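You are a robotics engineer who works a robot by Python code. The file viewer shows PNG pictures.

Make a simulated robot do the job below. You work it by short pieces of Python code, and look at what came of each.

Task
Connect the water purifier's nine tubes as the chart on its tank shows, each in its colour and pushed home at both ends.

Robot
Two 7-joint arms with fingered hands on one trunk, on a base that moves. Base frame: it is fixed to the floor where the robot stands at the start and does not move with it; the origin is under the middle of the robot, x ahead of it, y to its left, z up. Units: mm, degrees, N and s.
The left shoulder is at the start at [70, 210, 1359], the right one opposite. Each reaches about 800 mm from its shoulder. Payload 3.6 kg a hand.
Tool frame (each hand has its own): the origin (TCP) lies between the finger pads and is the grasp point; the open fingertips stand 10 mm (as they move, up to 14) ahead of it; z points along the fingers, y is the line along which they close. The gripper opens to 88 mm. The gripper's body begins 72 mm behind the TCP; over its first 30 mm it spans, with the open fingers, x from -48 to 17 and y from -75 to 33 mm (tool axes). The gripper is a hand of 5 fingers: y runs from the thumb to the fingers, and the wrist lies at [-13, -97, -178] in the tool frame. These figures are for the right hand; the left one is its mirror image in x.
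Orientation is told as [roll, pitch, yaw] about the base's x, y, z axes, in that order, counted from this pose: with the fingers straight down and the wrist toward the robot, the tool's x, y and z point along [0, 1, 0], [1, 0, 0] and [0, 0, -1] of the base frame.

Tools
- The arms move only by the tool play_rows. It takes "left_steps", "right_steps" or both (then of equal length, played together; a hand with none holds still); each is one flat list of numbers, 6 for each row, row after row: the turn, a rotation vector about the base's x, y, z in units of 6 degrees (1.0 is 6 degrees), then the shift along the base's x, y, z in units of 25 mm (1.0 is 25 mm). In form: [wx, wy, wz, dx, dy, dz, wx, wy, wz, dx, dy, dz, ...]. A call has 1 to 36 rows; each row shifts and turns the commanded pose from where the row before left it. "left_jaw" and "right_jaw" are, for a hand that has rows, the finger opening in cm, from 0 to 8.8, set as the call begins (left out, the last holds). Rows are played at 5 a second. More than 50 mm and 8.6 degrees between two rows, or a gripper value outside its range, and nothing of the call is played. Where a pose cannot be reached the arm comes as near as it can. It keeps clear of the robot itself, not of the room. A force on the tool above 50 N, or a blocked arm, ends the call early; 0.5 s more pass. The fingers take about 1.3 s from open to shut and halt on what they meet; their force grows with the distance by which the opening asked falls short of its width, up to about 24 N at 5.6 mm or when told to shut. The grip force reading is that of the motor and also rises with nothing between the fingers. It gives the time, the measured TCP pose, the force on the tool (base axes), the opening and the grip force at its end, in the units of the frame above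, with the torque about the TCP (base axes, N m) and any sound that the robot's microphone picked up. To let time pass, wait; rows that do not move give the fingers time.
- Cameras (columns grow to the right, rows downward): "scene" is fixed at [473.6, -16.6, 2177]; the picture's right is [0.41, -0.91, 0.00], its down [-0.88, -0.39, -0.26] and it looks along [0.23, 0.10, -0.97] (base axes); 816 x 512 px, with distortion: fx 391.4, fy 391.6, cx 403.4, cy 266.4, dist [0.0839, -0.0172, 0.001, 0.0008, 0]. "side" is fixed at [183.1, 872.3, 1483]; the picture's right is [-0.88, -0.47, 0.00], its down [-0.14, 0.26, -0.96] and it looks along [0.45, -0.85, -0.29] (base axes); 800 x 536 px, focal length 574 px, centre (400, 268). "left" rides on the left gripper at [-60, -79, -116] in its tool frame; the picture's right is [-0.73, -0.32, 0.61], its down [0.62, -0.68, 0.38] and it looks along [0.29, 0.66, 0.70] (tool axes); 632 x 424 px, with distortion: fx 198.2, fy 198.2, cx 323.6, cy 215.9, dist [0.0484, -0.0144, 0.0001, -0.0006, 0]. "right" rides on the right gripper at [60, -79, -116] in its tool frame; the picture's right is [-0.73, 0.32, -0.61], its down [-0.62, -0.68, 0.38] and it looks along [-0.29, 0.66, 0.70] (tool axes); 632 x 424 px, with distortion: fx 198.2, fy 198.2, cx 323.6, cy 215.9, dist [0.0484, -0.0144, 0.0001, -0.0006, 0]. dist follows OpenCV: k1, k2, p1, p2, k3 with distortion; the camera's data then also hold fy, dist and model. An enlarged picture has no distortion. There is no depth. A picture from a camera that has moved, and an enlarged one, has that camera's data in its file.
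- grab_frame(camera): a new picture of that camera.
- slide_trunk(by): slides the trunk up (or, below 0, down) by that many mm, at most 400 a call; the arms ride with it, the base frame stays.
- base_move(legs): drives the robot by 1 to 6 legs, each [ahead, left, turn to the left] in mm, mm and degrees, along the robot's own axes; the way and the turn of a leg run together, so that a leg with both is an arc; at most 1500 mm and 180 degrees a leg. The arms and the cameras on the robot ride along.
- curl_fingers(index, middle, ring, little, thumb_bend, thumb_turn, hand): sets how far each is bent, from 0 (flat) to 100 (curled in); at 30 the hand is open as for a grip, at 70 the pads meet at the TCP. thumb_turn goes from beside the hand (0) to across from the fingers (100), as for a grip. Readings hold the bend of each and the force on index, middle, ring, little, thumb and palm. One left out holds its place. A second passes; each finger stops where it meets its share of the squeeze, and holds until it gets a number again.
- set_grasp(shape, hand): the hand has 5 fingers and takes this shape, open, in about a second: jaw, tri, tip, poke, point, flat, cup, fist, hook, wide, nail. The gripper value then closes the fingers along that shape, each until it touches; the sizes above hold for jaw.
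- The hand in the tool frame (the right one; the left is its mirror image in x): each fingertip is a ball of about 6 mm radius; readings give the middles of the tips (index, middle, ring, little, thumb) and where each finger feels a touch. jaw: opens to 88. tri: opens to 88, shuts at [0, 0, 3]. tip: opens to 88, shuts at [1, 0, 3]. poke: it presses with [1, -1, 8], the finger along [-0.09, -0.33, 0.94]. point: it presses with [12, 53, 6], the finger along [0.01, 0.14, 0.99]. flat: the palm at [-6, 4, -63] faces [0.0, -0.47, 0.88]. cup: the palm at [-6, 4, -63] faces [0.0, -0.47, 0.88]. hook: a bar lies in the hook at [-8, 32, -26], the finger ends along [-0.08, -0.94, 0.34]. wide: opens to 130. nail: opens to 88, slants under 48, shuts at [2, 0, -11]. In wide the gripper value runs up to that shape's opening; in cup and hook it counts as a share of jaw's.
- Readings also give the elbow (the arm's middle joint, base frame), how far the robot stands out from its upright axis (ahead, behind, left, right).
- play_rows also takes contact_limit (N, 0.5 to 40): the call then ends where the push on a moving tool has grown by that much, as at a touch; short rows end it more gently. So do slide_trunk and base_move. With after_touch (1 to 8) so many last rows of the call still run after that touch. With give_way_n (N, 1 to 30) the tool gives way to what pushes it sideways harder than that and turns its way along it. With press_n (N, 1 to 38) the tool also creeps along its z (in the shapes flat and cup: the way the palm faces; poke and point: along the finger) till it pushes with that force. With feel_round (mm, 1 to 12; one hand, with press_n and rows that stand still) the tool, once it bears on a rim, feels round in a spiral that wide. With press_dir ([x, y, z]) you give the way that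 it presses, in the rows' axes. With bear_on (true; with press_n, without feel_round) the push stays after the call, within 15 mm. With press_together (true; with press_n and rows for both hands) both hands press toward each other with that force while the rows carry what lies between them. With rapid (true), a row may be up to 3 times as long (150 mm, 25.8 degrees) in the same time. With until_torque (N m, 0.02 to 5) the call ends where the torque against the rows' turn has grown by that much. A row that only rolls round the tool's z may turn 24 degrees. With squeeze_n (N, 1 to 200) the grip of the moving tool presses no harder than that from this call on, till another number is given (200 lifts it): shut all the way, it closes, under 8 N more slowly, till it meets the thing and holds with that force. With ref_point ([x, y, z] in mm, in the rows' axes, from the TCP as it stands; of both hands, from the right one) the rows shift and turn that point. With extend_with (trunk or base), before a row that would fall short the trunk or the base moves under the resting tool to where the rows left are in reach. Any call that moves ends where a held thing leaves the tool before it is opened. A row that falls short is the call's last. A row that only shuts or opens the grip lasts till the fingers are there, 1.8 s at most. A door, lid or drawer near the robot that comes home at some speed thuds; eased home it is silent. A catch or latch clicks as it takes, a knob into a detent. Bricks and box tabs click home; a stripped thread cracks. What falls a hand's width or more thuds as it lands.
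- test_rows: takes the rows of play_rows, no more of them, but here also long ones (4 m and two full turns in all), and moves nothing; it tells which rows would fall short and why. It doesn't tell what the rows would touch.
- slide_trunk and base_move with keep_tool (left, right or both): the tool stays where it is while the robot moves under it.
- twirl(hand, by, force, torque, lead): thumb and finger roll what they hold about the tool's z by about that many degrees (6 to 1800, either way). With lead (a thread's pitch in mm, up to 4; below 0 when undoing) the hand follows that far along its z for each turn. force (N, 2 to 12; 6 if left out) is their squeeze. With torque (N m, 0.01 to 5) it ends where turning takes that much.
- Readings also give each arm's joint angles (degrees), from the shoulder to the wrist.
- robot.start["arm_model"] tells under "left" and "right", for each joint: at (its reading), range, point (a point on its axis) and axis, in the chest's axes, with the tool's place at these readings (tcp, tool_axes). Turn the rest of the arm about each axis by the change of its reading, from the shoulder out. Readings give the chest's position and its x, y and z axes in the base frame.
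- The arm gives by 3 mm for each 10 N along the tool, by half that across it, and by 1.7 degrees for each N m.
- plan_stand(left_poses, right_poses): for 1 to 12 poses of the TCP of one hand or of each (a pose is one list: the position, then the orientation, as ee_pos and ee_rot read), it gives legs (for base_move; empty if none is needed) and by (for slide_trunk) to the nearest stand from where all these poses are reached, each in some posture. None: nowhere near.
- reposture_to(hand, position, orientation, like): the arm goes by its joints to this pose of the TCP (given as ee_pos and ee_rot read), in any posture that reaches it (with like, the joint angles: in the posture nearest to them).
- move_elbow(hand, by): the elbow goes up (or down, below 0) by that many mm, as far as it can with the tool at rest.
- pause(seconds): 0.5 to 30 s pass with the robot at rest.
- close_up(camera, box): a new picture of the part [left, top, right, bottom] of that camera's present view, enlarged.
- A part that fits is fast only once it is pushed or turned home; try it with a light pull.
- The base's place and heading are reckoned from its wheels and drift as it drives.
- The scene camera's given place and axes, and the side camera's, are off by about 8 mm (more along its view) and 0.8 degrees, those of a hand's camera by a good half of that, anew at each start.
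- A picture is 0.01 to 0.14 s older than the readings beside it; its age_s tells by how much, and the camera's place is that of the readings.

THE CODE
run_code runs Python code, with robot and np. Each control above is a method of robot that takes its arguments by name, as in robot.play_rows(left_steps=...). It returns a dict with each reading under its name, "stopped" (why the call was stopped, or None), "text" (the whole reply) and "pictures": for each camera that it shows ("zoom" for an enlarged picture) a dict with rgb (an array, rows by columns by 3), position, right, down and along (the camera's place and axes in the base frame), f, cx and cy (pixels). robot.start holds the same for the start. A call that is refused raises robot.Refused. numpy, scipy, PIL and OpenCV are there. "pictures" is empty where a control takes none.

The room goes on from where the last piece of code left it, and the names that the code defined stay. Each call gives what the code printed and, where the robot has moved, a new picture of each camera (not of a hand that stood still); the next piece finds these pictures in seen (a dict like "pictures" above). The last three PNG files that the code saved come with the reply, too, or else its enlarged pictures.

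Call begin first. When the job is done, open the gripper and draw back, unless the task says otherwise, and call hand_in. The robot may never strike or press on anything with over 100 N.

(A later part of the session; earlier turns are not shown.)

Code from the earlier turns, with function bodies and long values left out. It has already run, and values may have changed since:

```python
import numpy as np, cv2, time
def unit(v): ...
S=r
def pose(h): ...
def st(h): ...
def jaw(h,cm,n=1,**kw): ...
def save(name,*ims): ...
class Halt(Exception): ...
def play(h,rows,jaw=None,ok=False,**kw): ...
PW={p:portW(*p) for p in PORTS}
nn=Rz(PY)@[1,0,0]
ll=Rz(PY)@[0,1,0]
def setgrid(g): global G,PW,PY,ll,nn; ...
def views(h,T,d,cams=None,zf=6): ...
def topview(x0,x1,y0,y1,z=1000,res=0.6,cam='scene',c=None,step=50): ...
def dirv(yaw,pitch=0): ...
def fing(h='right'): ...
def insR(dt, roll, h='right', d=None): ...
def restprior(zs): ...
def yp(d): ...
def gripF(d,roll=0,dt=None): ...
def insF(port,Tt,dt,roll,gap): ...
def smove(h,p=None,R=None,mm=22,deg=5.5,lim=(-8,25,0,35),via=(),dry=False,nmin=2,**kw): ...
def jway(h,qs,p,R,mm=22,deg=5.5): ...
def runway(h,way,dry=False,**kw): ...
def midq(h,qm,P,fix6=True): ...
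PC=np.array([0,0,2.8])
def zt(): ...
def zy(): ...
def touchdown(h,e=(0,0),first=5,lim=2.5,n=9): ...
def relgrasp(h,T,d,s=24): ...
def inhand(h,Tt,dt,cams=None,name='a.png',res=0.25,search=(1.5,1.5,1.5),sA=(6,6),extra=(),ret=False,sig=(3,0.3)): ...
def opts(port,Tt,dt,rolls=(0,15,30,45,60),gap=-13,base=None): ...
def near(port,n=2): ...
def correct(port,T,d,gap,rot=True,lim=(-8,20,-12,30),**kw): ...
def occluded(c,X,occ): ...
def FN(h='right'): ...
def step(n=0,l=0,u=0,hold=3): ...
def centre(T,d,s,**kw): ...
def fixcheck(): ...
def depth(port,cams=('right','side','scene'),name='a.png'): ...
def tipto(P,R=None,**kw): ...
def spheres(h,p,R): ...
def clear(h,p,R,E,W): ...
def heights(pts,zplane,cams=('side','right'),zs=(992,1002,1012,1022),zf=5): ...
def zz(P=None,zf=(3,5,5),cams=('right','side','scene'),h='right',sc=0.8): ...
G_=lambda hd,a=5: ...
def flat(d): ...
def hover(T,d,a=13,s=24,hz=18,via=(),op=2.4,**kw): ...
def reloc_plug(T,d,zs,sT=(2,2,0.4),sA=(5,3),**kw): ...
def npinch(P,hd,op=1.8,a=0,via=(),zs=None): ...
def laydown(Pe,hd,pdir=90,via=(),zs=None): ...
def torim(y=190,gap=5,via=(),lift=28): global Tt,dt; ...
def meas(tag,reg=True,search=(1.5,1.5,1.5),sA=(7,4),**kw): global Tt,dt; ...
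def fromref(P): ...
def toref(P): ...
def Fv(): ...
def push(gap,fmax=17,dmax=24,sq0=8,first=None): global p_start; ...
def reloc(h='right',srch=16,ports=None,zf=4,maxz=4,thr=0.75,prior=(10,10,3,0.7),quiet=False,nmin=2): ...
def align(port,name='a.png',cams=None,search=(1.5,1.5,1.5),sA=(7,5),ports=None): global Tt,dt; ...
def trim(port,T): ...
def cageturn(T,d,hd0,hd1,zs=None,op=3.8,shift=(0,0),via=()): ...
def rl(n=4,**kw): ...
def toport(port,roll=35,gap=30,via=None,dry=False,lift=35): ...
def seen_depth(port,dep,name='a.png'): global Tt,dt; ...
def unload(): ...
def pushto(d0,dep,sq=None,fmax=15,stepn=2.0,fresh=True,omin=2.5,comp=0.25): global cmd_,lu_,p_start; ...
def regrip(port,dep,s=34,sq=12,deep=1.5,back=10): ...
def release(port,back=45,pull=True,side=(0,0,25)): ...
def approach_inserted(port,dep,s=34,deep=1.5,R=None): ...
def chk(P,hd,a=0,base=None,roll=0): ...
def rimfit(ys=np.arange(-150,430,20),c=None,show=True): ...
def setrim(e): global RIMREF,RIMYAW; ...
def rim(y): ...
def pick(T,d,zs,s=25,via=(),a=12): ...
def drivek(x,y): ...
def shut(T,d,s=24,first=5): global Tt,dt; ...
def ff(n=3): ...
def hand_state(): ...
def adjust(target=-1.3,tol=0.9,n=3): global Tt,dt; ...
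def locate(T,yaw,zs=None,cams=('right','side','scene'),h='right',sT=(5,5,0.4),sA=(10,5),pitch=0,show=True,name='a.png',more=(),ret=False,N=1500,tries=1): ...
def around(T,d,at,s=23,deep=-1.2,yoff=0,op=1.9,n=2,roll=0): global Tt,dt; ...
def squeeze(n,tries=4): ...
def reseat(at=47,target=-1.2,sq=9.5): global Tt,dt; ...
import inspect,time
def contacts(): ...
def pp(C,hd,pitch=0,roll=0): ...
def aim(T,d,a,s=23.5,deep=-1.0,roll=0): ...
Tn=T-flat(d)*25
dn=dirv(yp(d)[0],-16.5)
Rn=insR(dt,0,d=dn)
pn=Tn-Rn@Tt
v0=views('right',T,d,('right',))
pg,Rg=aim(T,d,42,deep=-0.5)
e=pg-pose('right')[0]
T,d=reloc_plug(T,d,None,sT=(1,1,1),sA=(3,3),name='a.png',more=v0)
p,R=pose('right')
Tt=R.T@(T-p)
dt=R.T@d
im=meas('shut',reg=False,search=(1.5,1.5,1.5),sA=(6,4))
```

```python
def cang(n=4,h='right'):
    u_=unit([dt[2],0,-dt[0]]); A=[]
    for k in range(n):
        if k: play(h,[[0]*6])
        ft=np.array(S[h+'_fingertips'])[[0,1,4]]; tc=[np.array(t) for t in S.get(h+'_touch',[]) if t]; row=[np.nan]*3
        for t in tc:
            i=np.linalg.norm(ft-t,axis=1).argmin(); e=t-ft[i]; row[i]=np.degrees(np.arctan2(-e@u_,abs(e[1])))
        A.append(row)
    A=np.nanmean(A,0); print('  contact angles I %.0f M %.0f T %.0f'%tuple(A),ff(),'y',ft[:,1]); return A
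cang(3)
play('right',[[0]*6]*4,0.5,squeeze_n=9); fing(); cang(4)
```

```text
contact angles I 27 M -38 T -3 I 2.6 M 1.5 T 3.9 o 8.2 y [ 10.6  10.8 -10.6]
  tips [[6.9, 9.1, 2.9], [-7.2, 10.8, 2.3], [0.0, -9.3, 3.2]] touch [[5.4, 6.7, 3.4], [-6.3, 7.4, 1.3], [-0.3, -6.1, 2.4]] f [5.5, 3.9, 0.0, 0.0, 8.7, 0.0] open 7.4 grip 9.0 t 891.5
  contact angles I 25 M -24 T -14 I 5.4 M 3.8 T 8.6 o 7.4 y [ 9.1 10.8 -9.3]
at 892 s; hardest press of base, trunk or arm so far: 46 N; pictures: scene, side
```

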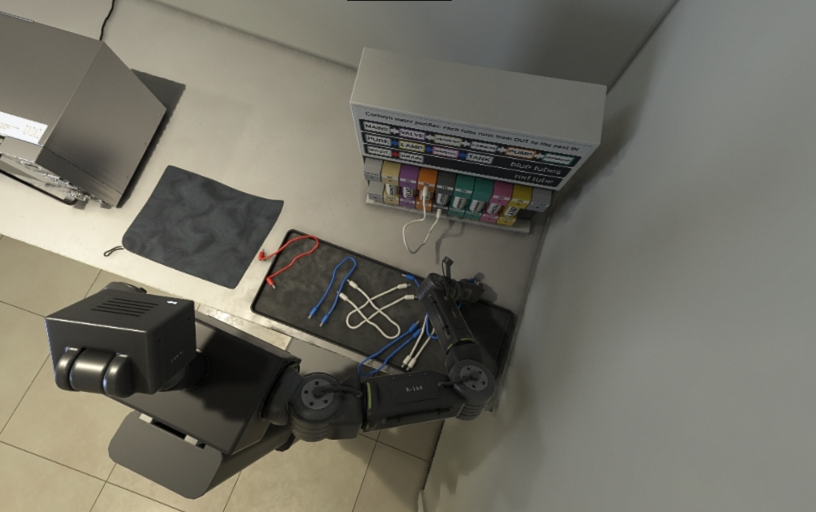

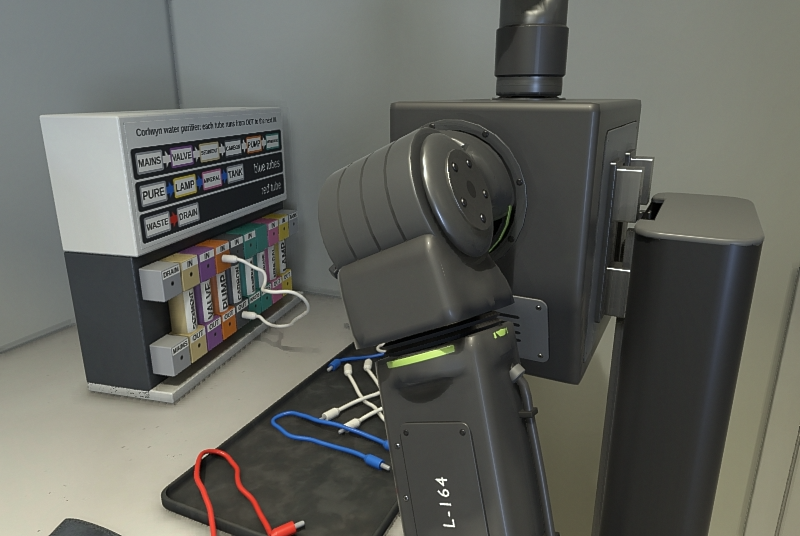

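```python
port=('B',8); p,R=pose('right')
w0=(p+[8,0,22],R); w1=pp(PW[port]-nn*105+[0,0,-5],9,-2,10)
toport(port,roll=15,gap=16,via=[w0,w1]); cang(2)
T,d=align(port,sA=(8,5),search=(2,2,2)); print(np.round(hand_state(),1)); contacts()
```

```text
right t 895.3 p [947.7, -141.9, 1063.5] rot [41.3, 15.5, -80.4] F [0.0, 0.2, 0.1] M [0.01, 0.03, 0.0] open 7.4 grip 8.8 
   q [66.4, 52.4, -87.3, 64.1, 42.8, -42.4, 135.9] elbow [538.8, -134.1, 1315.7]
  contact angles I 34 M -21 T -7 I 5.8 M 3.9 T 8.6 o 7.4 y [  9.1  10.8 -10. ]
reloc [('B8', 0.98), ('B7', 0.97), ('B6', 0.88)] change [-0.64  0.93 -0.12 -0.01] rms 0.07
fit T [ 976.   -144.49 1056.15] d [ 0.97  0.22 -0.13] yaw 12.6 pitch -7.5 ['right 15/19/73', 'side 30/31/71', 'scene 16/18/71']
  in hand: tip [17.04  8.86 22.29] a 49.3 skew -0.9 s 25.7 y 9.2 deep 0.2
  tip vs hole: gap 13.7 left -6.14 up -3.19 | nose left 0.3 up -7.5 deg
[25.7  0.2 49.3]
  tips: I s21.3 y-0.1 up5.0 r5.0 ang89 | M s31.0 y1.5 up-5.3 r5.5 ang-75 | R s83.6 y-13.9 up21.1 r25.3 ang57 | L s92.6 y-14.4 up16.4 r21.8 ang49 | T s26.7 y-19.3 up-0.2 r19.3 ang-0
  touch: s21.0 y-3.0 up3.6 ang50 | s31.6 y-2.3 up-3.8 ang-59 | s25.8 y-15.0 up1.1 ang4
at 898 s; hardest press of base, trunk or arm so far: 46 N; pictures: scene, right, side, a.png
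```

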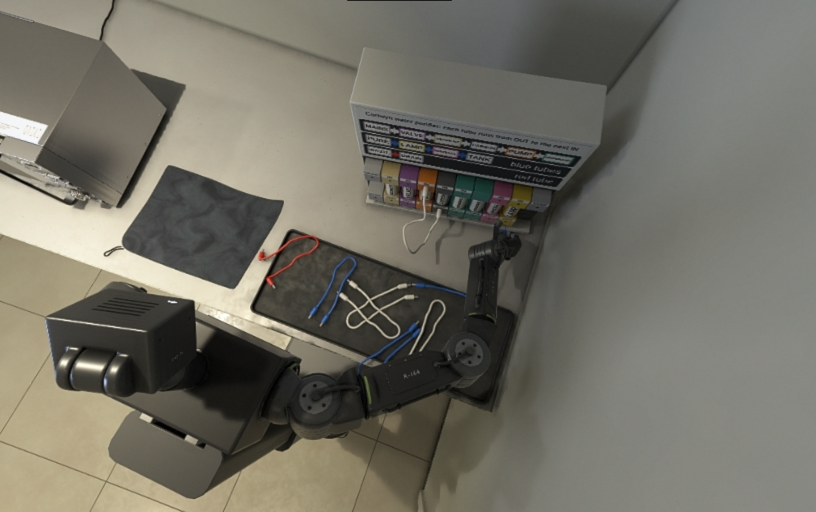

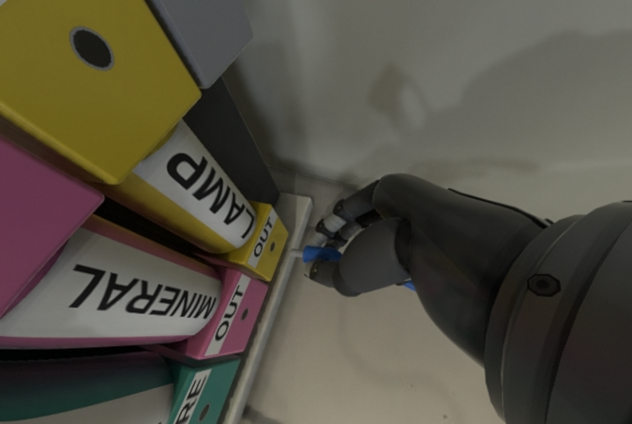

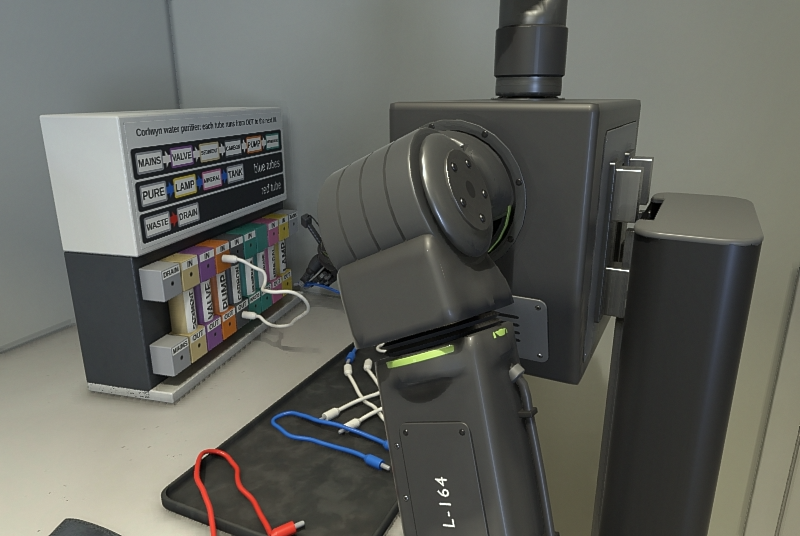

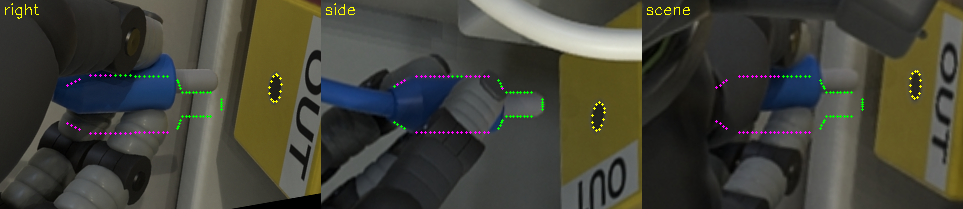

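```python
def prior_hand(a=43,s=23.5,deep=-0.5,y=0.8,skew=0):
    global Tt,dt
    a=np.radians(a); dt=unit([np.cos(a),np.sin(np.radians(skew)),np.sin(a)]); Tt=PC+[0,y,0]+unit([dt[2],0,-dt[0]])*deep+dt*s
prior_hand(46,23.5,-0.5,1.0)
T,d=align(port,sA=(5,3),search=(1.2,1.2,1.0)); print(np.round(hand_state(),1)); contacts()
```

```text
reloc [('B8', 0.98), ('B7', 0.98), ('B6', 0.88)] change [ 0.01  0.03 -0.07 -0.01] rms 0.07
fit T [ 971.23 -137.23 1058.14] d [ 0.93  0.34 -0.14] yaw 20.1 pitch -8.1 ['right 40/40/73', 'side 44/44/73', 'scene 28/29/71']
  in hand: tip [14.29  0.66 20.12] a 52.0 skew -7.9 s 22.1 y 3.7 deep 0.6
  tip vs hole: gap 16.7 left 1.94 up -1.12 | nose left 7.8 up -8.1 deg
[22.1  0.6 52. ]
  tips: I s19.1 y5.9 up4.8 r7.6 ang39 | M s28.4 y6.3 up-6.0 r8.7 ang-43 | R s79.9 y-15.6 up18.0 r23.8 ang49 | L s88.6 y-17.1 up12.9 r21.4 ang37 | T s21.9 y-13.8 up-0.6 r13.8 ang-2
  touch: s18.4 y3.0 up3.4 ang48 | s28.6 y2.4 up-4.5 ang-61 | s21.5 y-9.5 up0.7 ang4
at 903 s; hardest press of base, trunk or arm so far: 46 N; pictures: a.png
```

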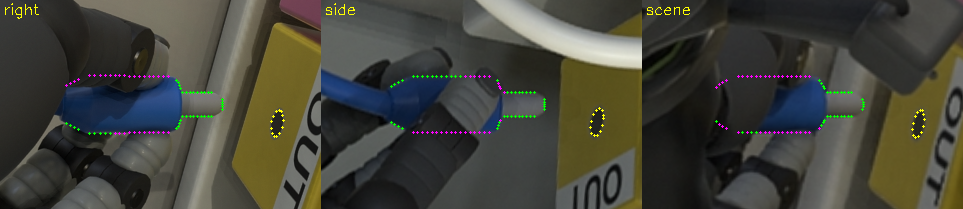

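```python
def seat(port,T,d,dep=5.5,fmax=8,maxit=2):
    for k in range(maxit+1):
        correct(port,T,d,3.5); T,d=align(port,sA=(4,3),search=(1,1,1)); e=T-PW[port]
        if np.degrees(np.arccos(d@nn))<4.5 and np.hypot(e@ll,e[2])<2.2: break
    else: raise Halt('not aligned')
    print(np.round(hand_state(),1),ff())
    g=trim(port,T); res=pushto(-g,dep,fmax=fmax); T,d=seen_depth(port,dep,name='b.png'); return T,d,res
T,d,res=seat(port,T,d,maxit=1)
```

```text
reloc [('B8', 0.98), ('B7', 0.98)] change [ 0.63 -1.03  0.68  0.  ] rms 0.01
fit T [ 984.73 -137.25 1061.43] d [0.97 0.22 0.01] yaw 12.8 pitch 0.4 ['right 42/42/73', 'side 32/35/71', 'scene 19/23/71']
  in hand: tip [16.22  0.9  19.89] a 51.5 skew -8.2 s 23.1 y 4.2 deep 2.1
  tip vs hole: gap 3.9 left 0.20 up 1.49 | nose left 0.5 up 0.4 deg
[23.1  2.1 51.5] I 5.6 M 3.8 T 7.5 o 6.7
c1.5 e1.4 a0.3 Fn -0.5 Fy 0.1 Fx -0.0 o6.7
c3.5 e3.1 a3.7 Fn -1.0 Fy -0.0 Fx 0.0 o6.7
c5.5 e3.8 a4.0 Fn -3.2 Fy 0.1 Fx 0.6 o6.7
c7.5 e5.5 a7.3 Fn -3.6 Fy 0.8 Fx -0.3 o6.7
depth [6.6, 4.0, 0.0, 0.0, 7.4, 0.0]
  depth 5.7 nose left -1.5 up 2.3 | s 21.5 a 49.1
at 913 s; hardest press of base, trunk or arm so far: 46 N; pictures: scene, right, side, a.png, b.png
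```

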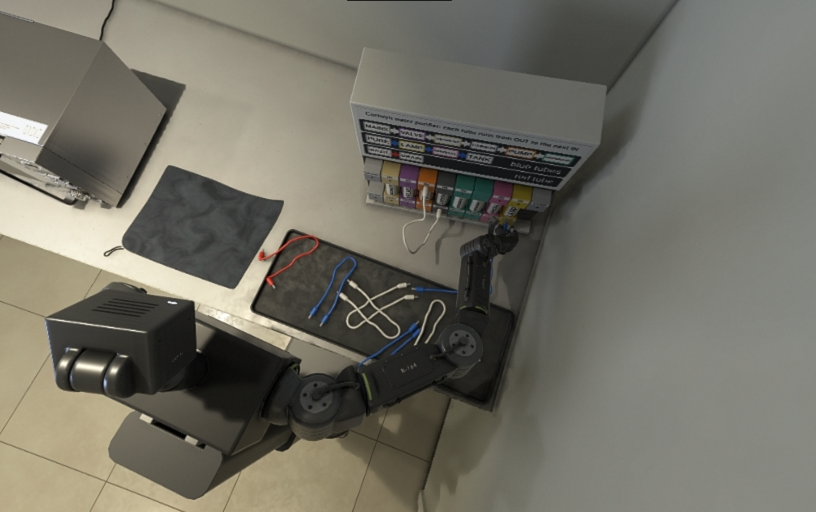

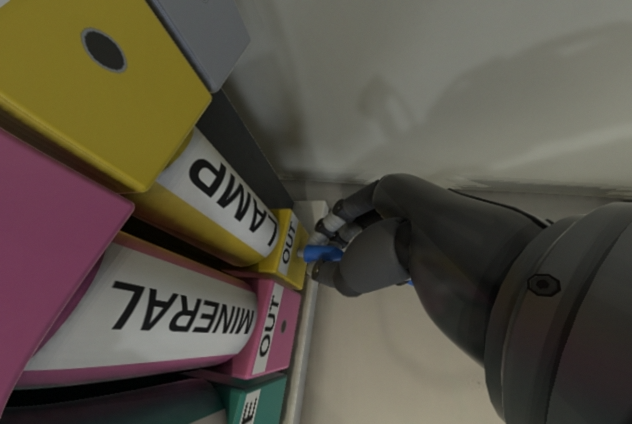

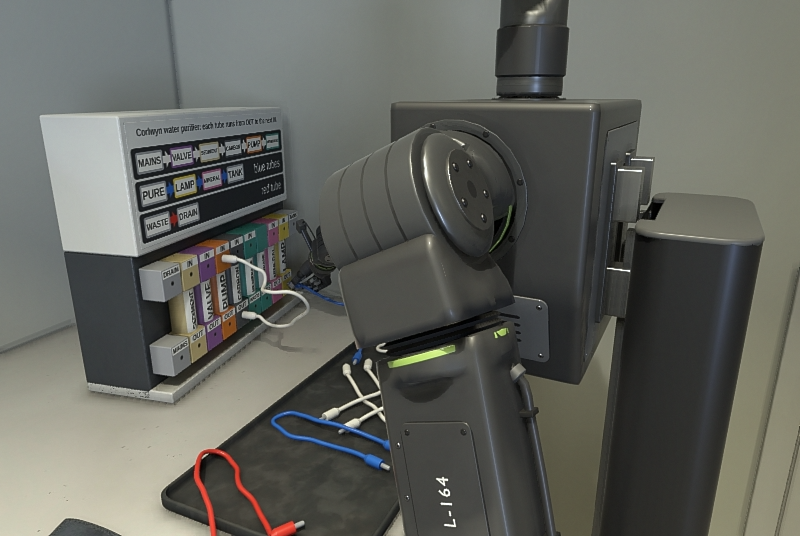

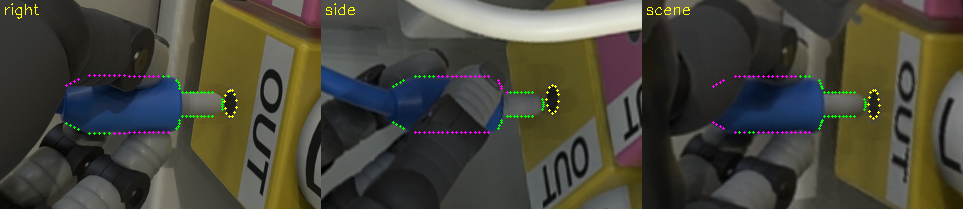

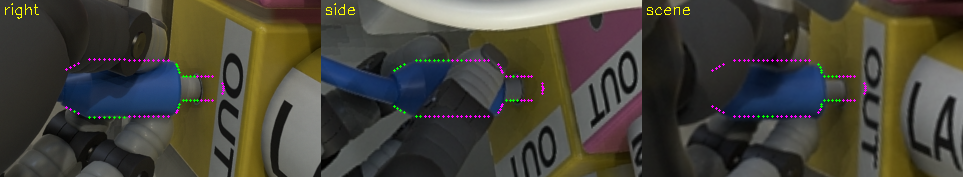

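```python
res=pushto(-3.9,6.6,fmax=7,fresh=False)
dep=regrip(port,7); print(dep)
res=pushto(dep,17,fmax=14,omin=-1,stepn=3)
```

```text
c9.5 e6.7 a6.7 Fn -5.0 Fy 0.7 Fx 0.2 o6.7
depth [5.6, 4.1, 0.0, 0.1, 7.8, 0.0]
  depth 6.9 nose left -0.8 up 4.6 | s 34.7 a 47.1
  shift [-0.56  4.68  2.25]
  tips [[6.3, 7.4, 4.6], [-8.0, -0.4, 2.3], [-0.8, -14.2, 1.1]] touch [[7.0, 2.7, 4.0], [-3.4, -1.1, 0.9], [0.8, -9.6, 1.6]] f [5.6, 2.6, 0.1, 0.1, 7.2, 0.0] open 3.3 grip 8.7 t 922.6
[-0.48  0.01  0.23]
6.923679297317913
c9.9 e7.2 a8.4 Fn -4.7 Fy 0.7 Fx -0.3 o0.5
c12.9 e7.9 a9.1 Fn -8.5 Fy 0.5 Fx -0.5 o0.5
c15.9 e8.6 a9.4 Fn -12.2 Fy -0.4 Fx 0.2 o1.0
c17.9 e9.3 a10.6 Fn -14.4 Fy 0.2 Fx 0.4 o1.1
force [7.9, 11.3, 0.1, 0.0, 12.1, 0.1]
at 926 s; hardest press of base, trunk or arm so far: 46 N; pictures: scene, right, side, b.png
```

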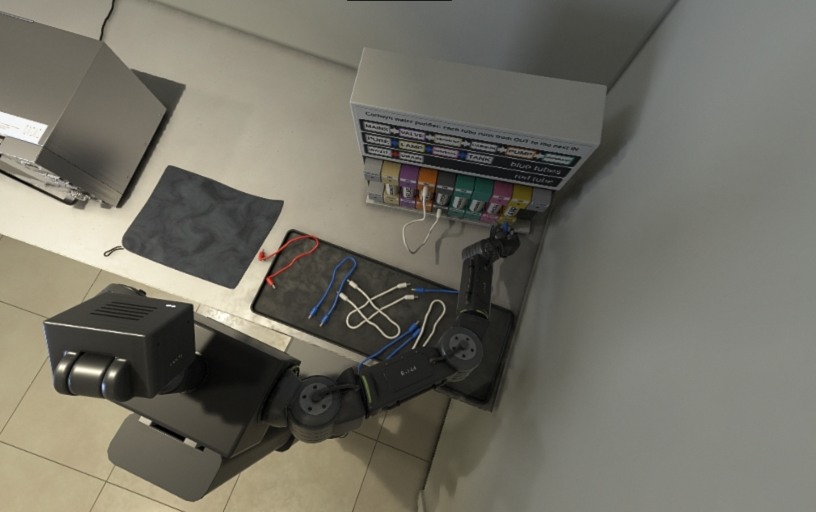

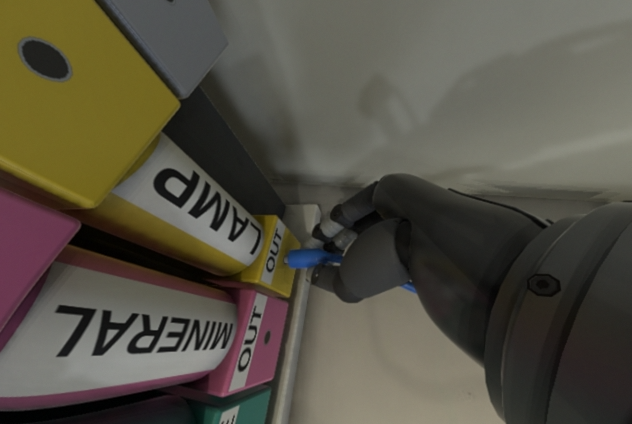

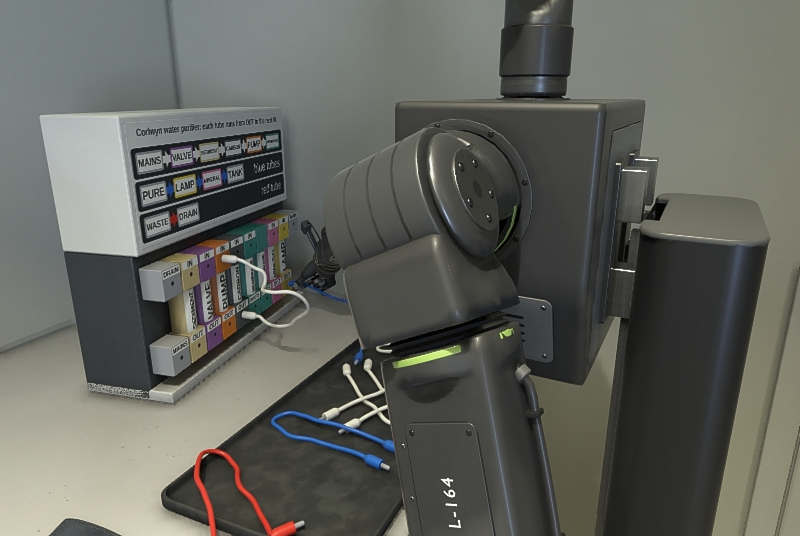

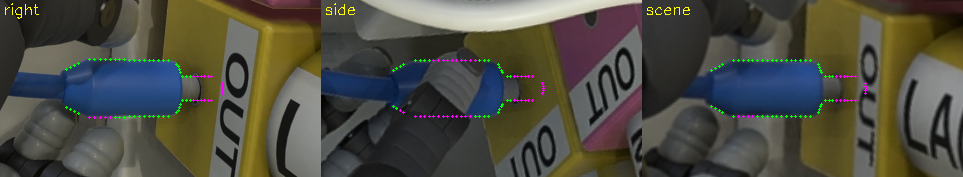

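```python
rl(); fing(); T,d=seen_depth(port,9)
save('b.png',*zz(PW[port]-nn*15,zf=(4,6,6)))
```

```text
reloc [('T8', 0.95), ('B7', 0.97)] change [-0.26 -1.4  -0.82  0.01] rms 0.02
  tips [[9.2, 5.5, 4.2], [-6.4, -2.7, 1.6], [-2.4, -13.2, 2.0]] touch [[7.9, 2.1, 4.1], [-4.0, -2.7, 0.4], [-0.4, -9.6, 1.4]] f [7.9, 11.3, 0.1, 0.0, 12.1, 0.1] open 1.1 grip 12.1 t 925.9
  depth 7.9 nose left 4.3 up -0.9 | s 31.1 a 53.8
at 926 s; hardest press of base, trunk or arm so far: 46 N; pictures: a.png, b.png
```

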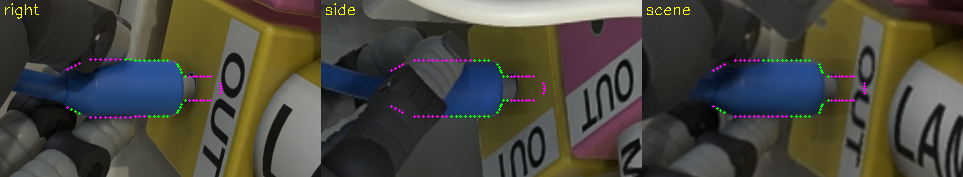

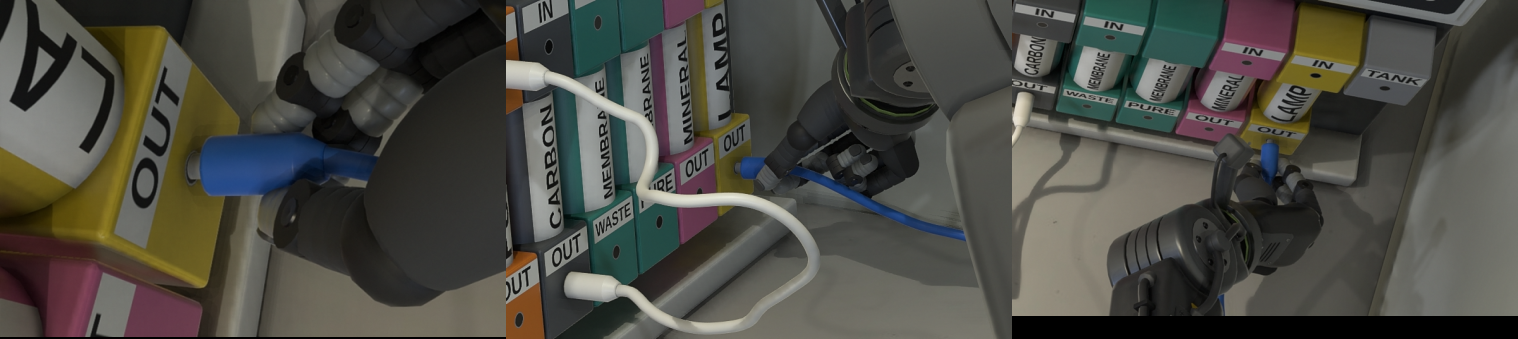

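```python
for k in range(2):
    r=play('right',[[0,0,0,*(ll*1.5/25)]]+[[0]*6]*2,ok=True); print(Fv(),ff(),[l for l in r['text'].split('\n') if 'snap' in l or 'click' in l])
T,d=seen_depth(port,9)
```

```text
[-13.11  -0.29   0.33] I 9.1 M 10.1 T 11.5 o 1.1 []
[-12.3  -2.4  -0.2] I 10.1 M 8.9 T 11.1 o 1.1 []
  depth 8.8 nose left 1.9 up -1.4 | s 31.3 a 53.7
at 927 s; hardest press of base, trunk or arm so far: 46 N; pictures: scene, side, a.png
```

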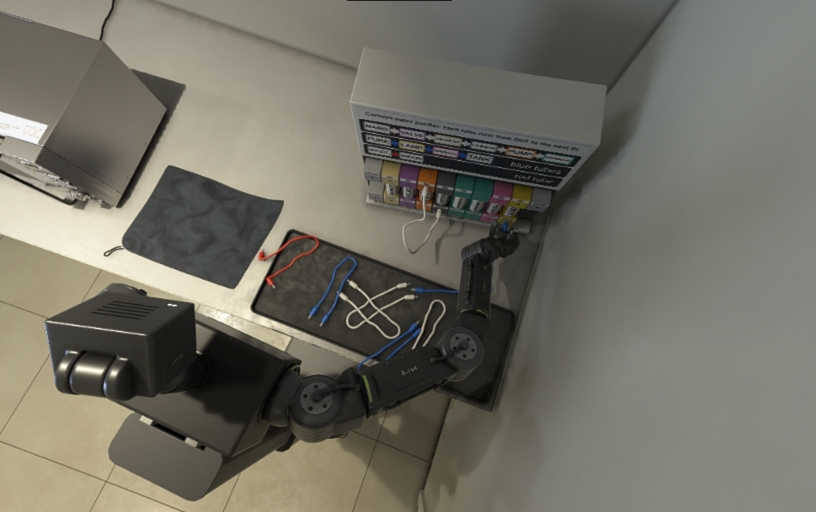

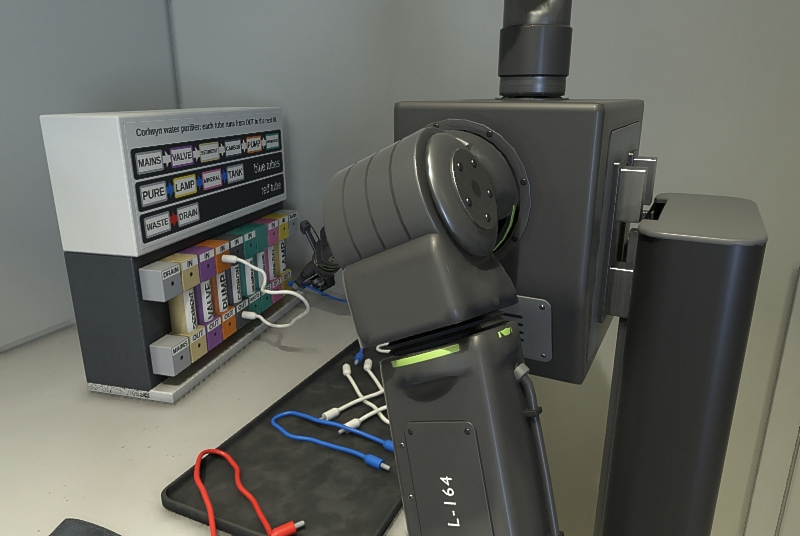

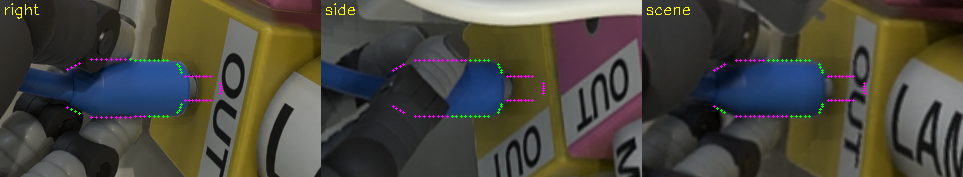

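```python
res=pushto(dep,19,fmax=19,omin=-1,stepn=3,fresh=False); T,d=seen_depth(port,11)
```

```text
>> heard: snap
c19.9 e12.8 a13.9 Fn -11.9 Fy 2.3 Fx -0.6 o1.1
snap [10.1, 8.3, 0.1, 0.0, 10.7, 0.0]
  depth 15.2 nose left 2.7 up -1.4 | s 35.1 a 53.9
at 929 s; hardest press of base, trunk or arm so far: 46 N; pictures: scene, right, side, a.png
```

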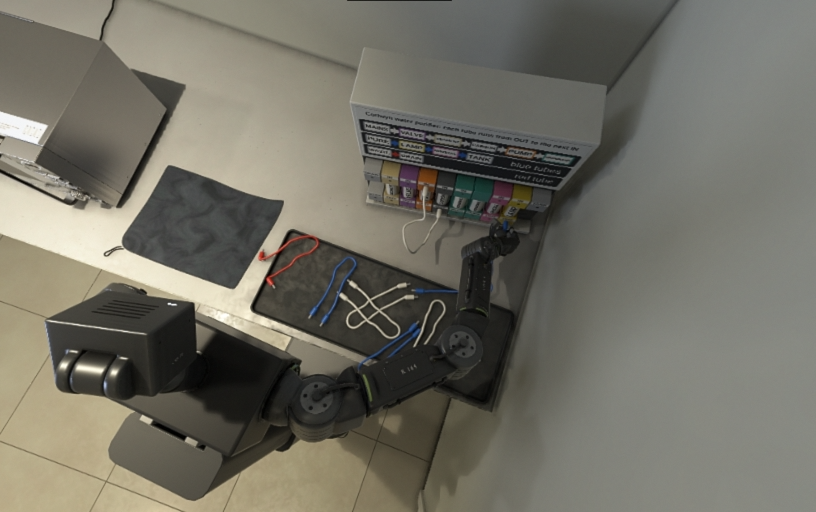

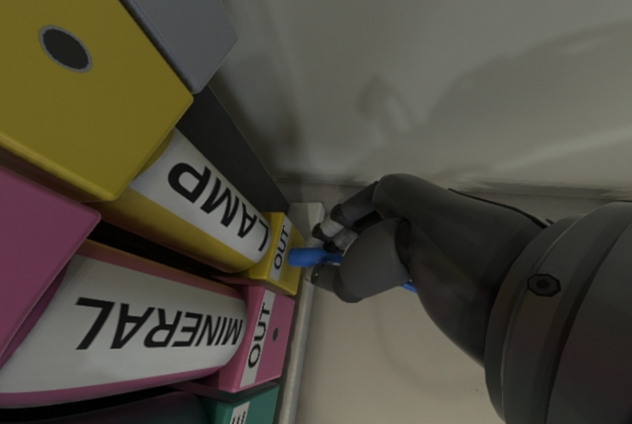

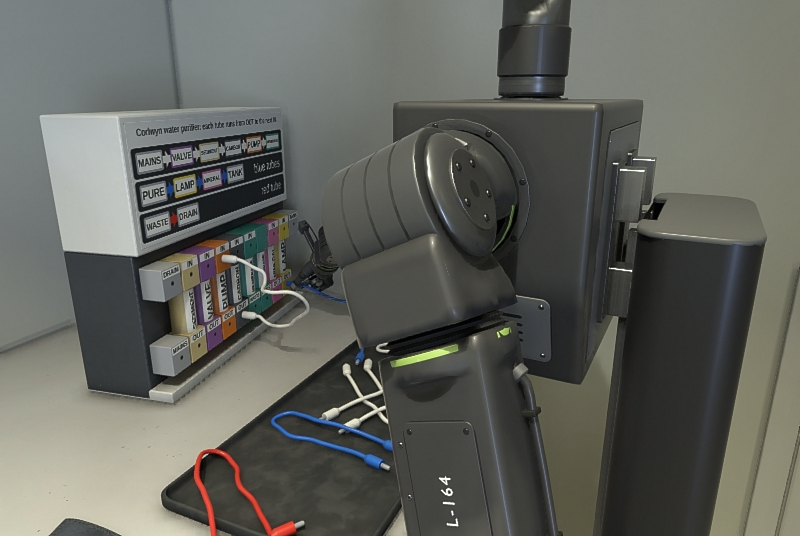

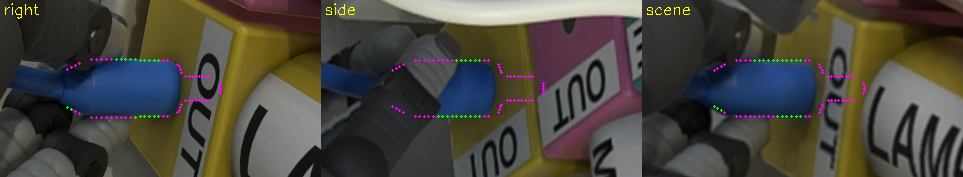

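```python
res=pushto(dep,19,fmax=14.5,omin=-1,stepn=3,fresh=False)
im=release(port,pull=False); save('a.png',im)
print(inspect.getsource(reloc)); print(G)
save('b.png',topview(400,1020,-280,420,res=0.8))
```

```text
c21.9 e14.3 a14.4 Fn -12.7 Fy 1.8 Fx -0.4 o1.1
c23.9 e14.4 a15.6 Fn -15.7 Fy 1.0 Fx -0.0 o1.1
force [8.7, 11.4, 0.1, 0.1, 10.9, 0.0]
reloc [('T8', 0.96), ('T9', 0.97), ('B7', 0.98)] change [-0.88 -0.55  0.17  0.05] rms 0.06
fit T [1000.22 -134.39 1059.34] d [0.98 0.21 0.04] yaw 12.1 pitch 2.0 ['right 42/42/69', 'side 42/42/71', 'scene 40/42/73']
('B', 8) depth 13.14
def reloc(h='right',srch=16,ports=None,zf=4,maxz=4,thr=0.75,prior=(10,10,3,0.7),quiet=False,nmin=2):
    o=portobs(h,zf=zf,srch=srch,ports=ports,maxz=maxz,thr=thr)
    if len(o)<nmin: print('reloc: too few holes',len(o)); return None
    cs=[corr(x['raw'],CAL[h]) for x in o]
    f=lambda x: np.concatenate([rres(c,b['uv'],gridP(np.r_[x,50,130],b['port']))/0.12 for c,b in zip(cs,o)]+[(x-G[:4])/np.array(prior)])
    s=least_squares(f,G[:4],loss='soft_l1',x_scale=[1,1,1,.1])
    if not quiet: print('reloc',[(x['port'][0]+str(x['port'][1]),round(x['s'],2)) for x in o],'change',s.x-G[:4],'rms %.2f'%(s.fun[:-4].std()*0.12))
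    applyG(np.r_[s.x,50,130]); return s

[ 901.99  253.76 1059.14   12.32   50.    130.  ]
at 935 s; hardest press of base, trunk or arm so far: 46 N; pictures: scene, right, side, a.png, b.png
```

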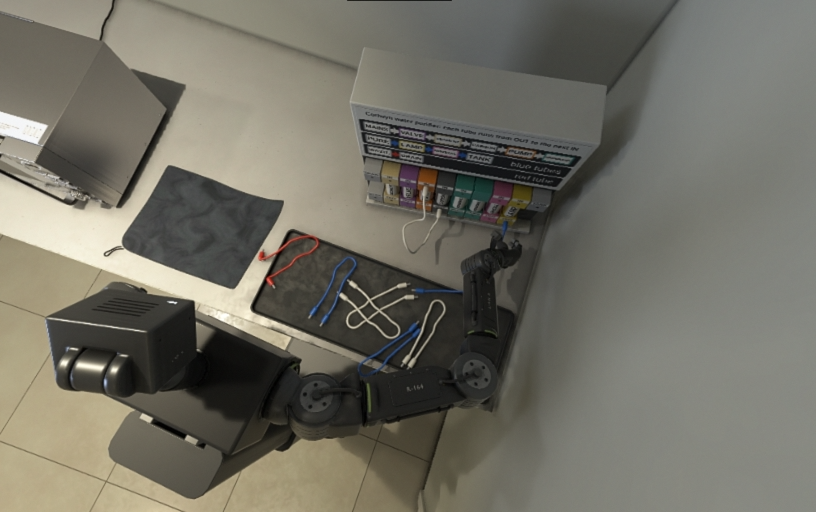

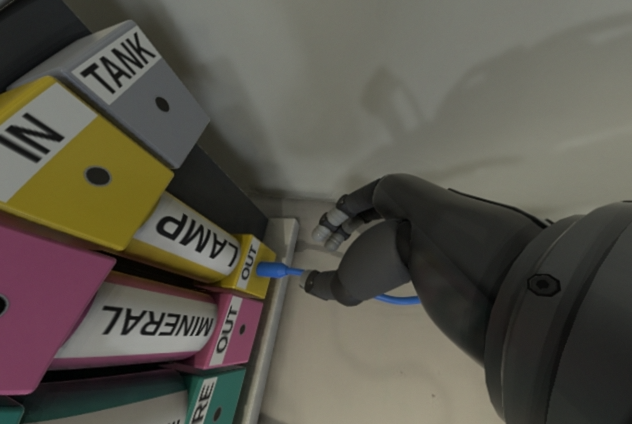

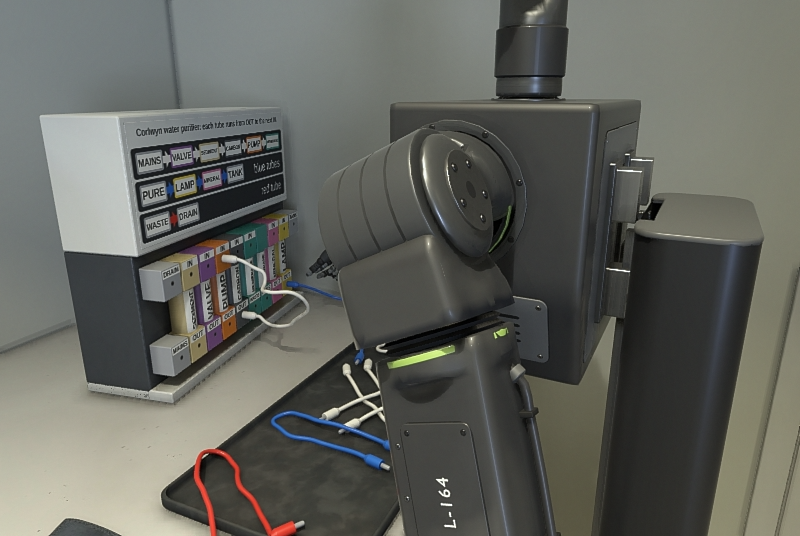

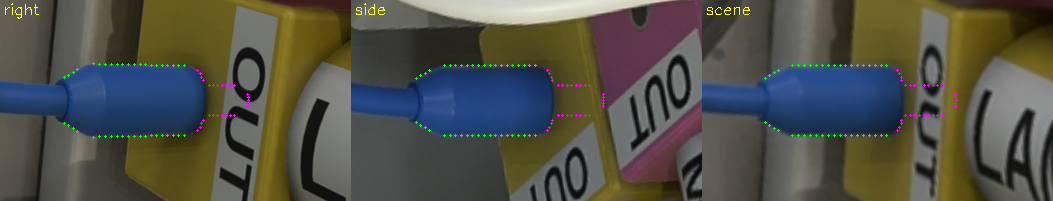

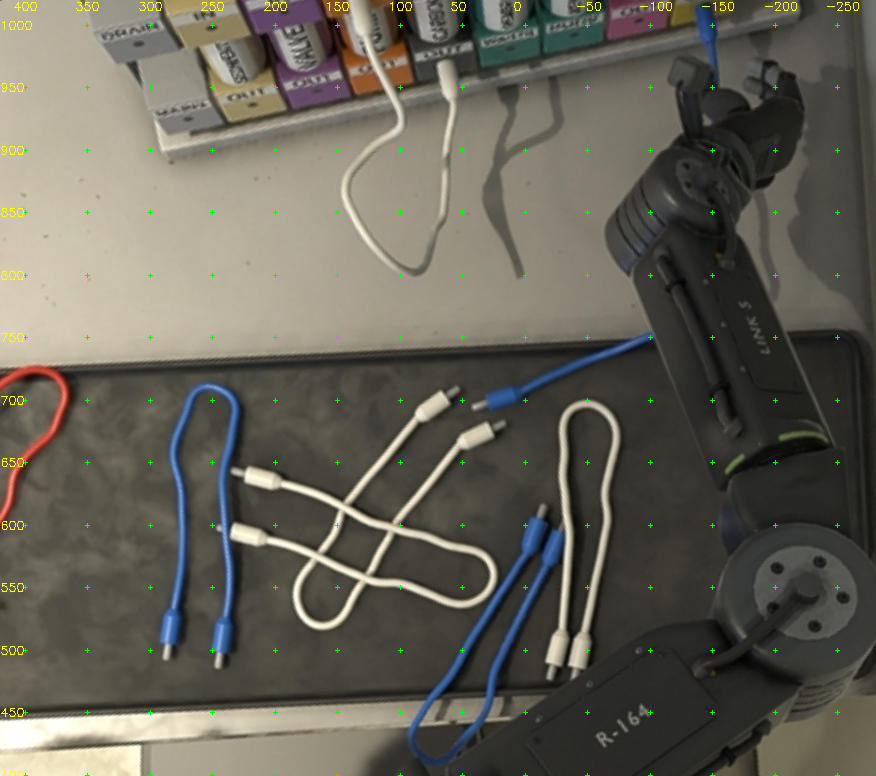

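```python
T,d=locate([694,42,998],104,None,cams=('side','scene'),pitch=-12,sT=(4,4,2),sA=(10,10),N=6000,name='b.png')
for a in (5,15,25): chk(T-d*24,yp(d)[0],a)
save('a.png',*zz([705,10,1000],zf=(6,6),cams=('side','scene'),sc=1.1))
opts(('T',7),Tt,dt,rolls=(0,15,30,45),gap=-5)
```

```text
fit T [ 693.42   41.75 1001.18] d [-0.3   0.95 -0.02] yaw 107.5 pitch -1.3 ['side 64/64/64', 'scene 51/60/77']
[ 700.63   18.87 1001.71] 107.48977336687841 None [([27, 74, -63, 115, 39, -32, 41], [406, -194, 1308], 29), ([18, 72, -51, 115, -139, 34, -144], [397, -191, 1294], 25)]
[ 700.63   18.87 1001.71] 107.48977336687841 None [([20, 74, -54, 109, 64, -26, 21], [398, -194, 1302], 35), ([88, 72, -134, 109, -142, 10, -118], [458, -192, 1374], 13)]
[ 700.63   18.87 1001.71] 107.48977336687841 None [([24, 74, -59, 103, 97, -23, -5], [403, -194, 1306], 41), ([88, 71, -136, 103, -20, 6, 126], [462, -191, 1373], 11)]
0 [([33, 0, 17, 89, -31, -62, 87], [539, 82, 1158], 19), ([33, 0, 17, 89, 149, 62, -93], [539, 82, 1158], 15)]
15 [([73, 57, -82, 87, 32, -66, 156], [531, -148, 1348], 15), ([101, 53, -123, 87, -139, 55, -9], [548, -139, 1422], 24)]
30 [([74, 58, -80, 83, 49, -60, 150], [526, -153, 1354], 21), ([98, 57, -115, 83, -122, 49, -20], [536, -149, 1414], 32)]
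45 [([85, 59, -93, 76, 74, -51, 144], [527, -156, 1381], 28), ([94, 58, -108, 76, -101, 46, -35], [531, -154, 1403], 35)]
at 935 s; hardest press of base, trunk or arm so far: 46 N; pictures: b.png, a.png
```

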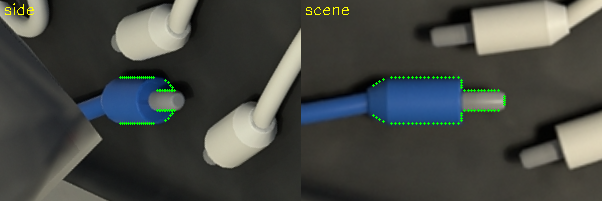

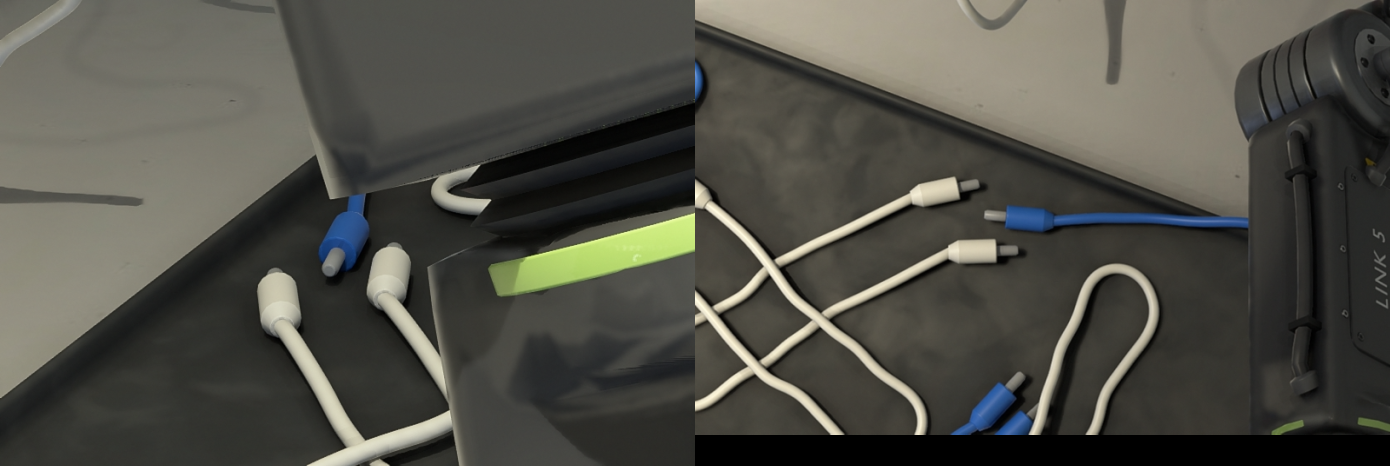

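```python
p,R=pose('right')
via=[(p-nn*60+[0,0,25],G_(20,35)),([790,-110,1100],G_(55,22)),([720,-30,1075],G_(90,14))]
R=G_(107.5,12); C=T-d*23.5; pg=C-R@PC
smove('right',pg+[0,0,40],R,via=via,dry=True)
smove('right',pg+[0,0,40],R,via=via,jaw=2.0); smove('right',pg+[0,0,19],R); st('right'); rl()
T,d=reloc_plug(T,d,None,sT=(2,2,1.2),sA=(4,3),name='b.png'); print(relgrasp('right',T,d,23.5),zy())
save('a.png',*zz(C,zf=(3,6,6)))
```

```text
rows 24 clear [ 44.61 126.37  58.68  36.82] margin 17 [  70.14   80.12 -105.02  116.65   55.73  -23.65   38.95] [ 417.64 -203.75 1364.39] every row is in reach
right t 942.4 p [699.9, 20.3, 1022.9] rot [12.1, -0.1, 17.4] F [0.1, 0.1, 0.4] M [0.0, -0.03, -0.02] open 18.9 grip 0.1 
   q [66.0, 78.5, -104.1, 114.6, 50.5, -21.1, 42.9] elbow [421.7, -198.6, 1359.0]
reloc [('B3', 0.97), ('B2', 0.95), ('T5', 0.92)] change [1.57 3.16 0.26 0.01] rms 0.05
fit T [ 694.77   44.91 1002.09] d [-0.3   0.95 -0.01] yaw 107.7 pitch -0.4 ['right 57/58/77', 'side 60/62/64', 'scene 40/52/77']
[-2.84  2.57 17.69] 994.2064507816142
at 942 s; hardest press of base, trunk or arm so far: 46 N; pictures: scene, right, side, b.png, a.png
```

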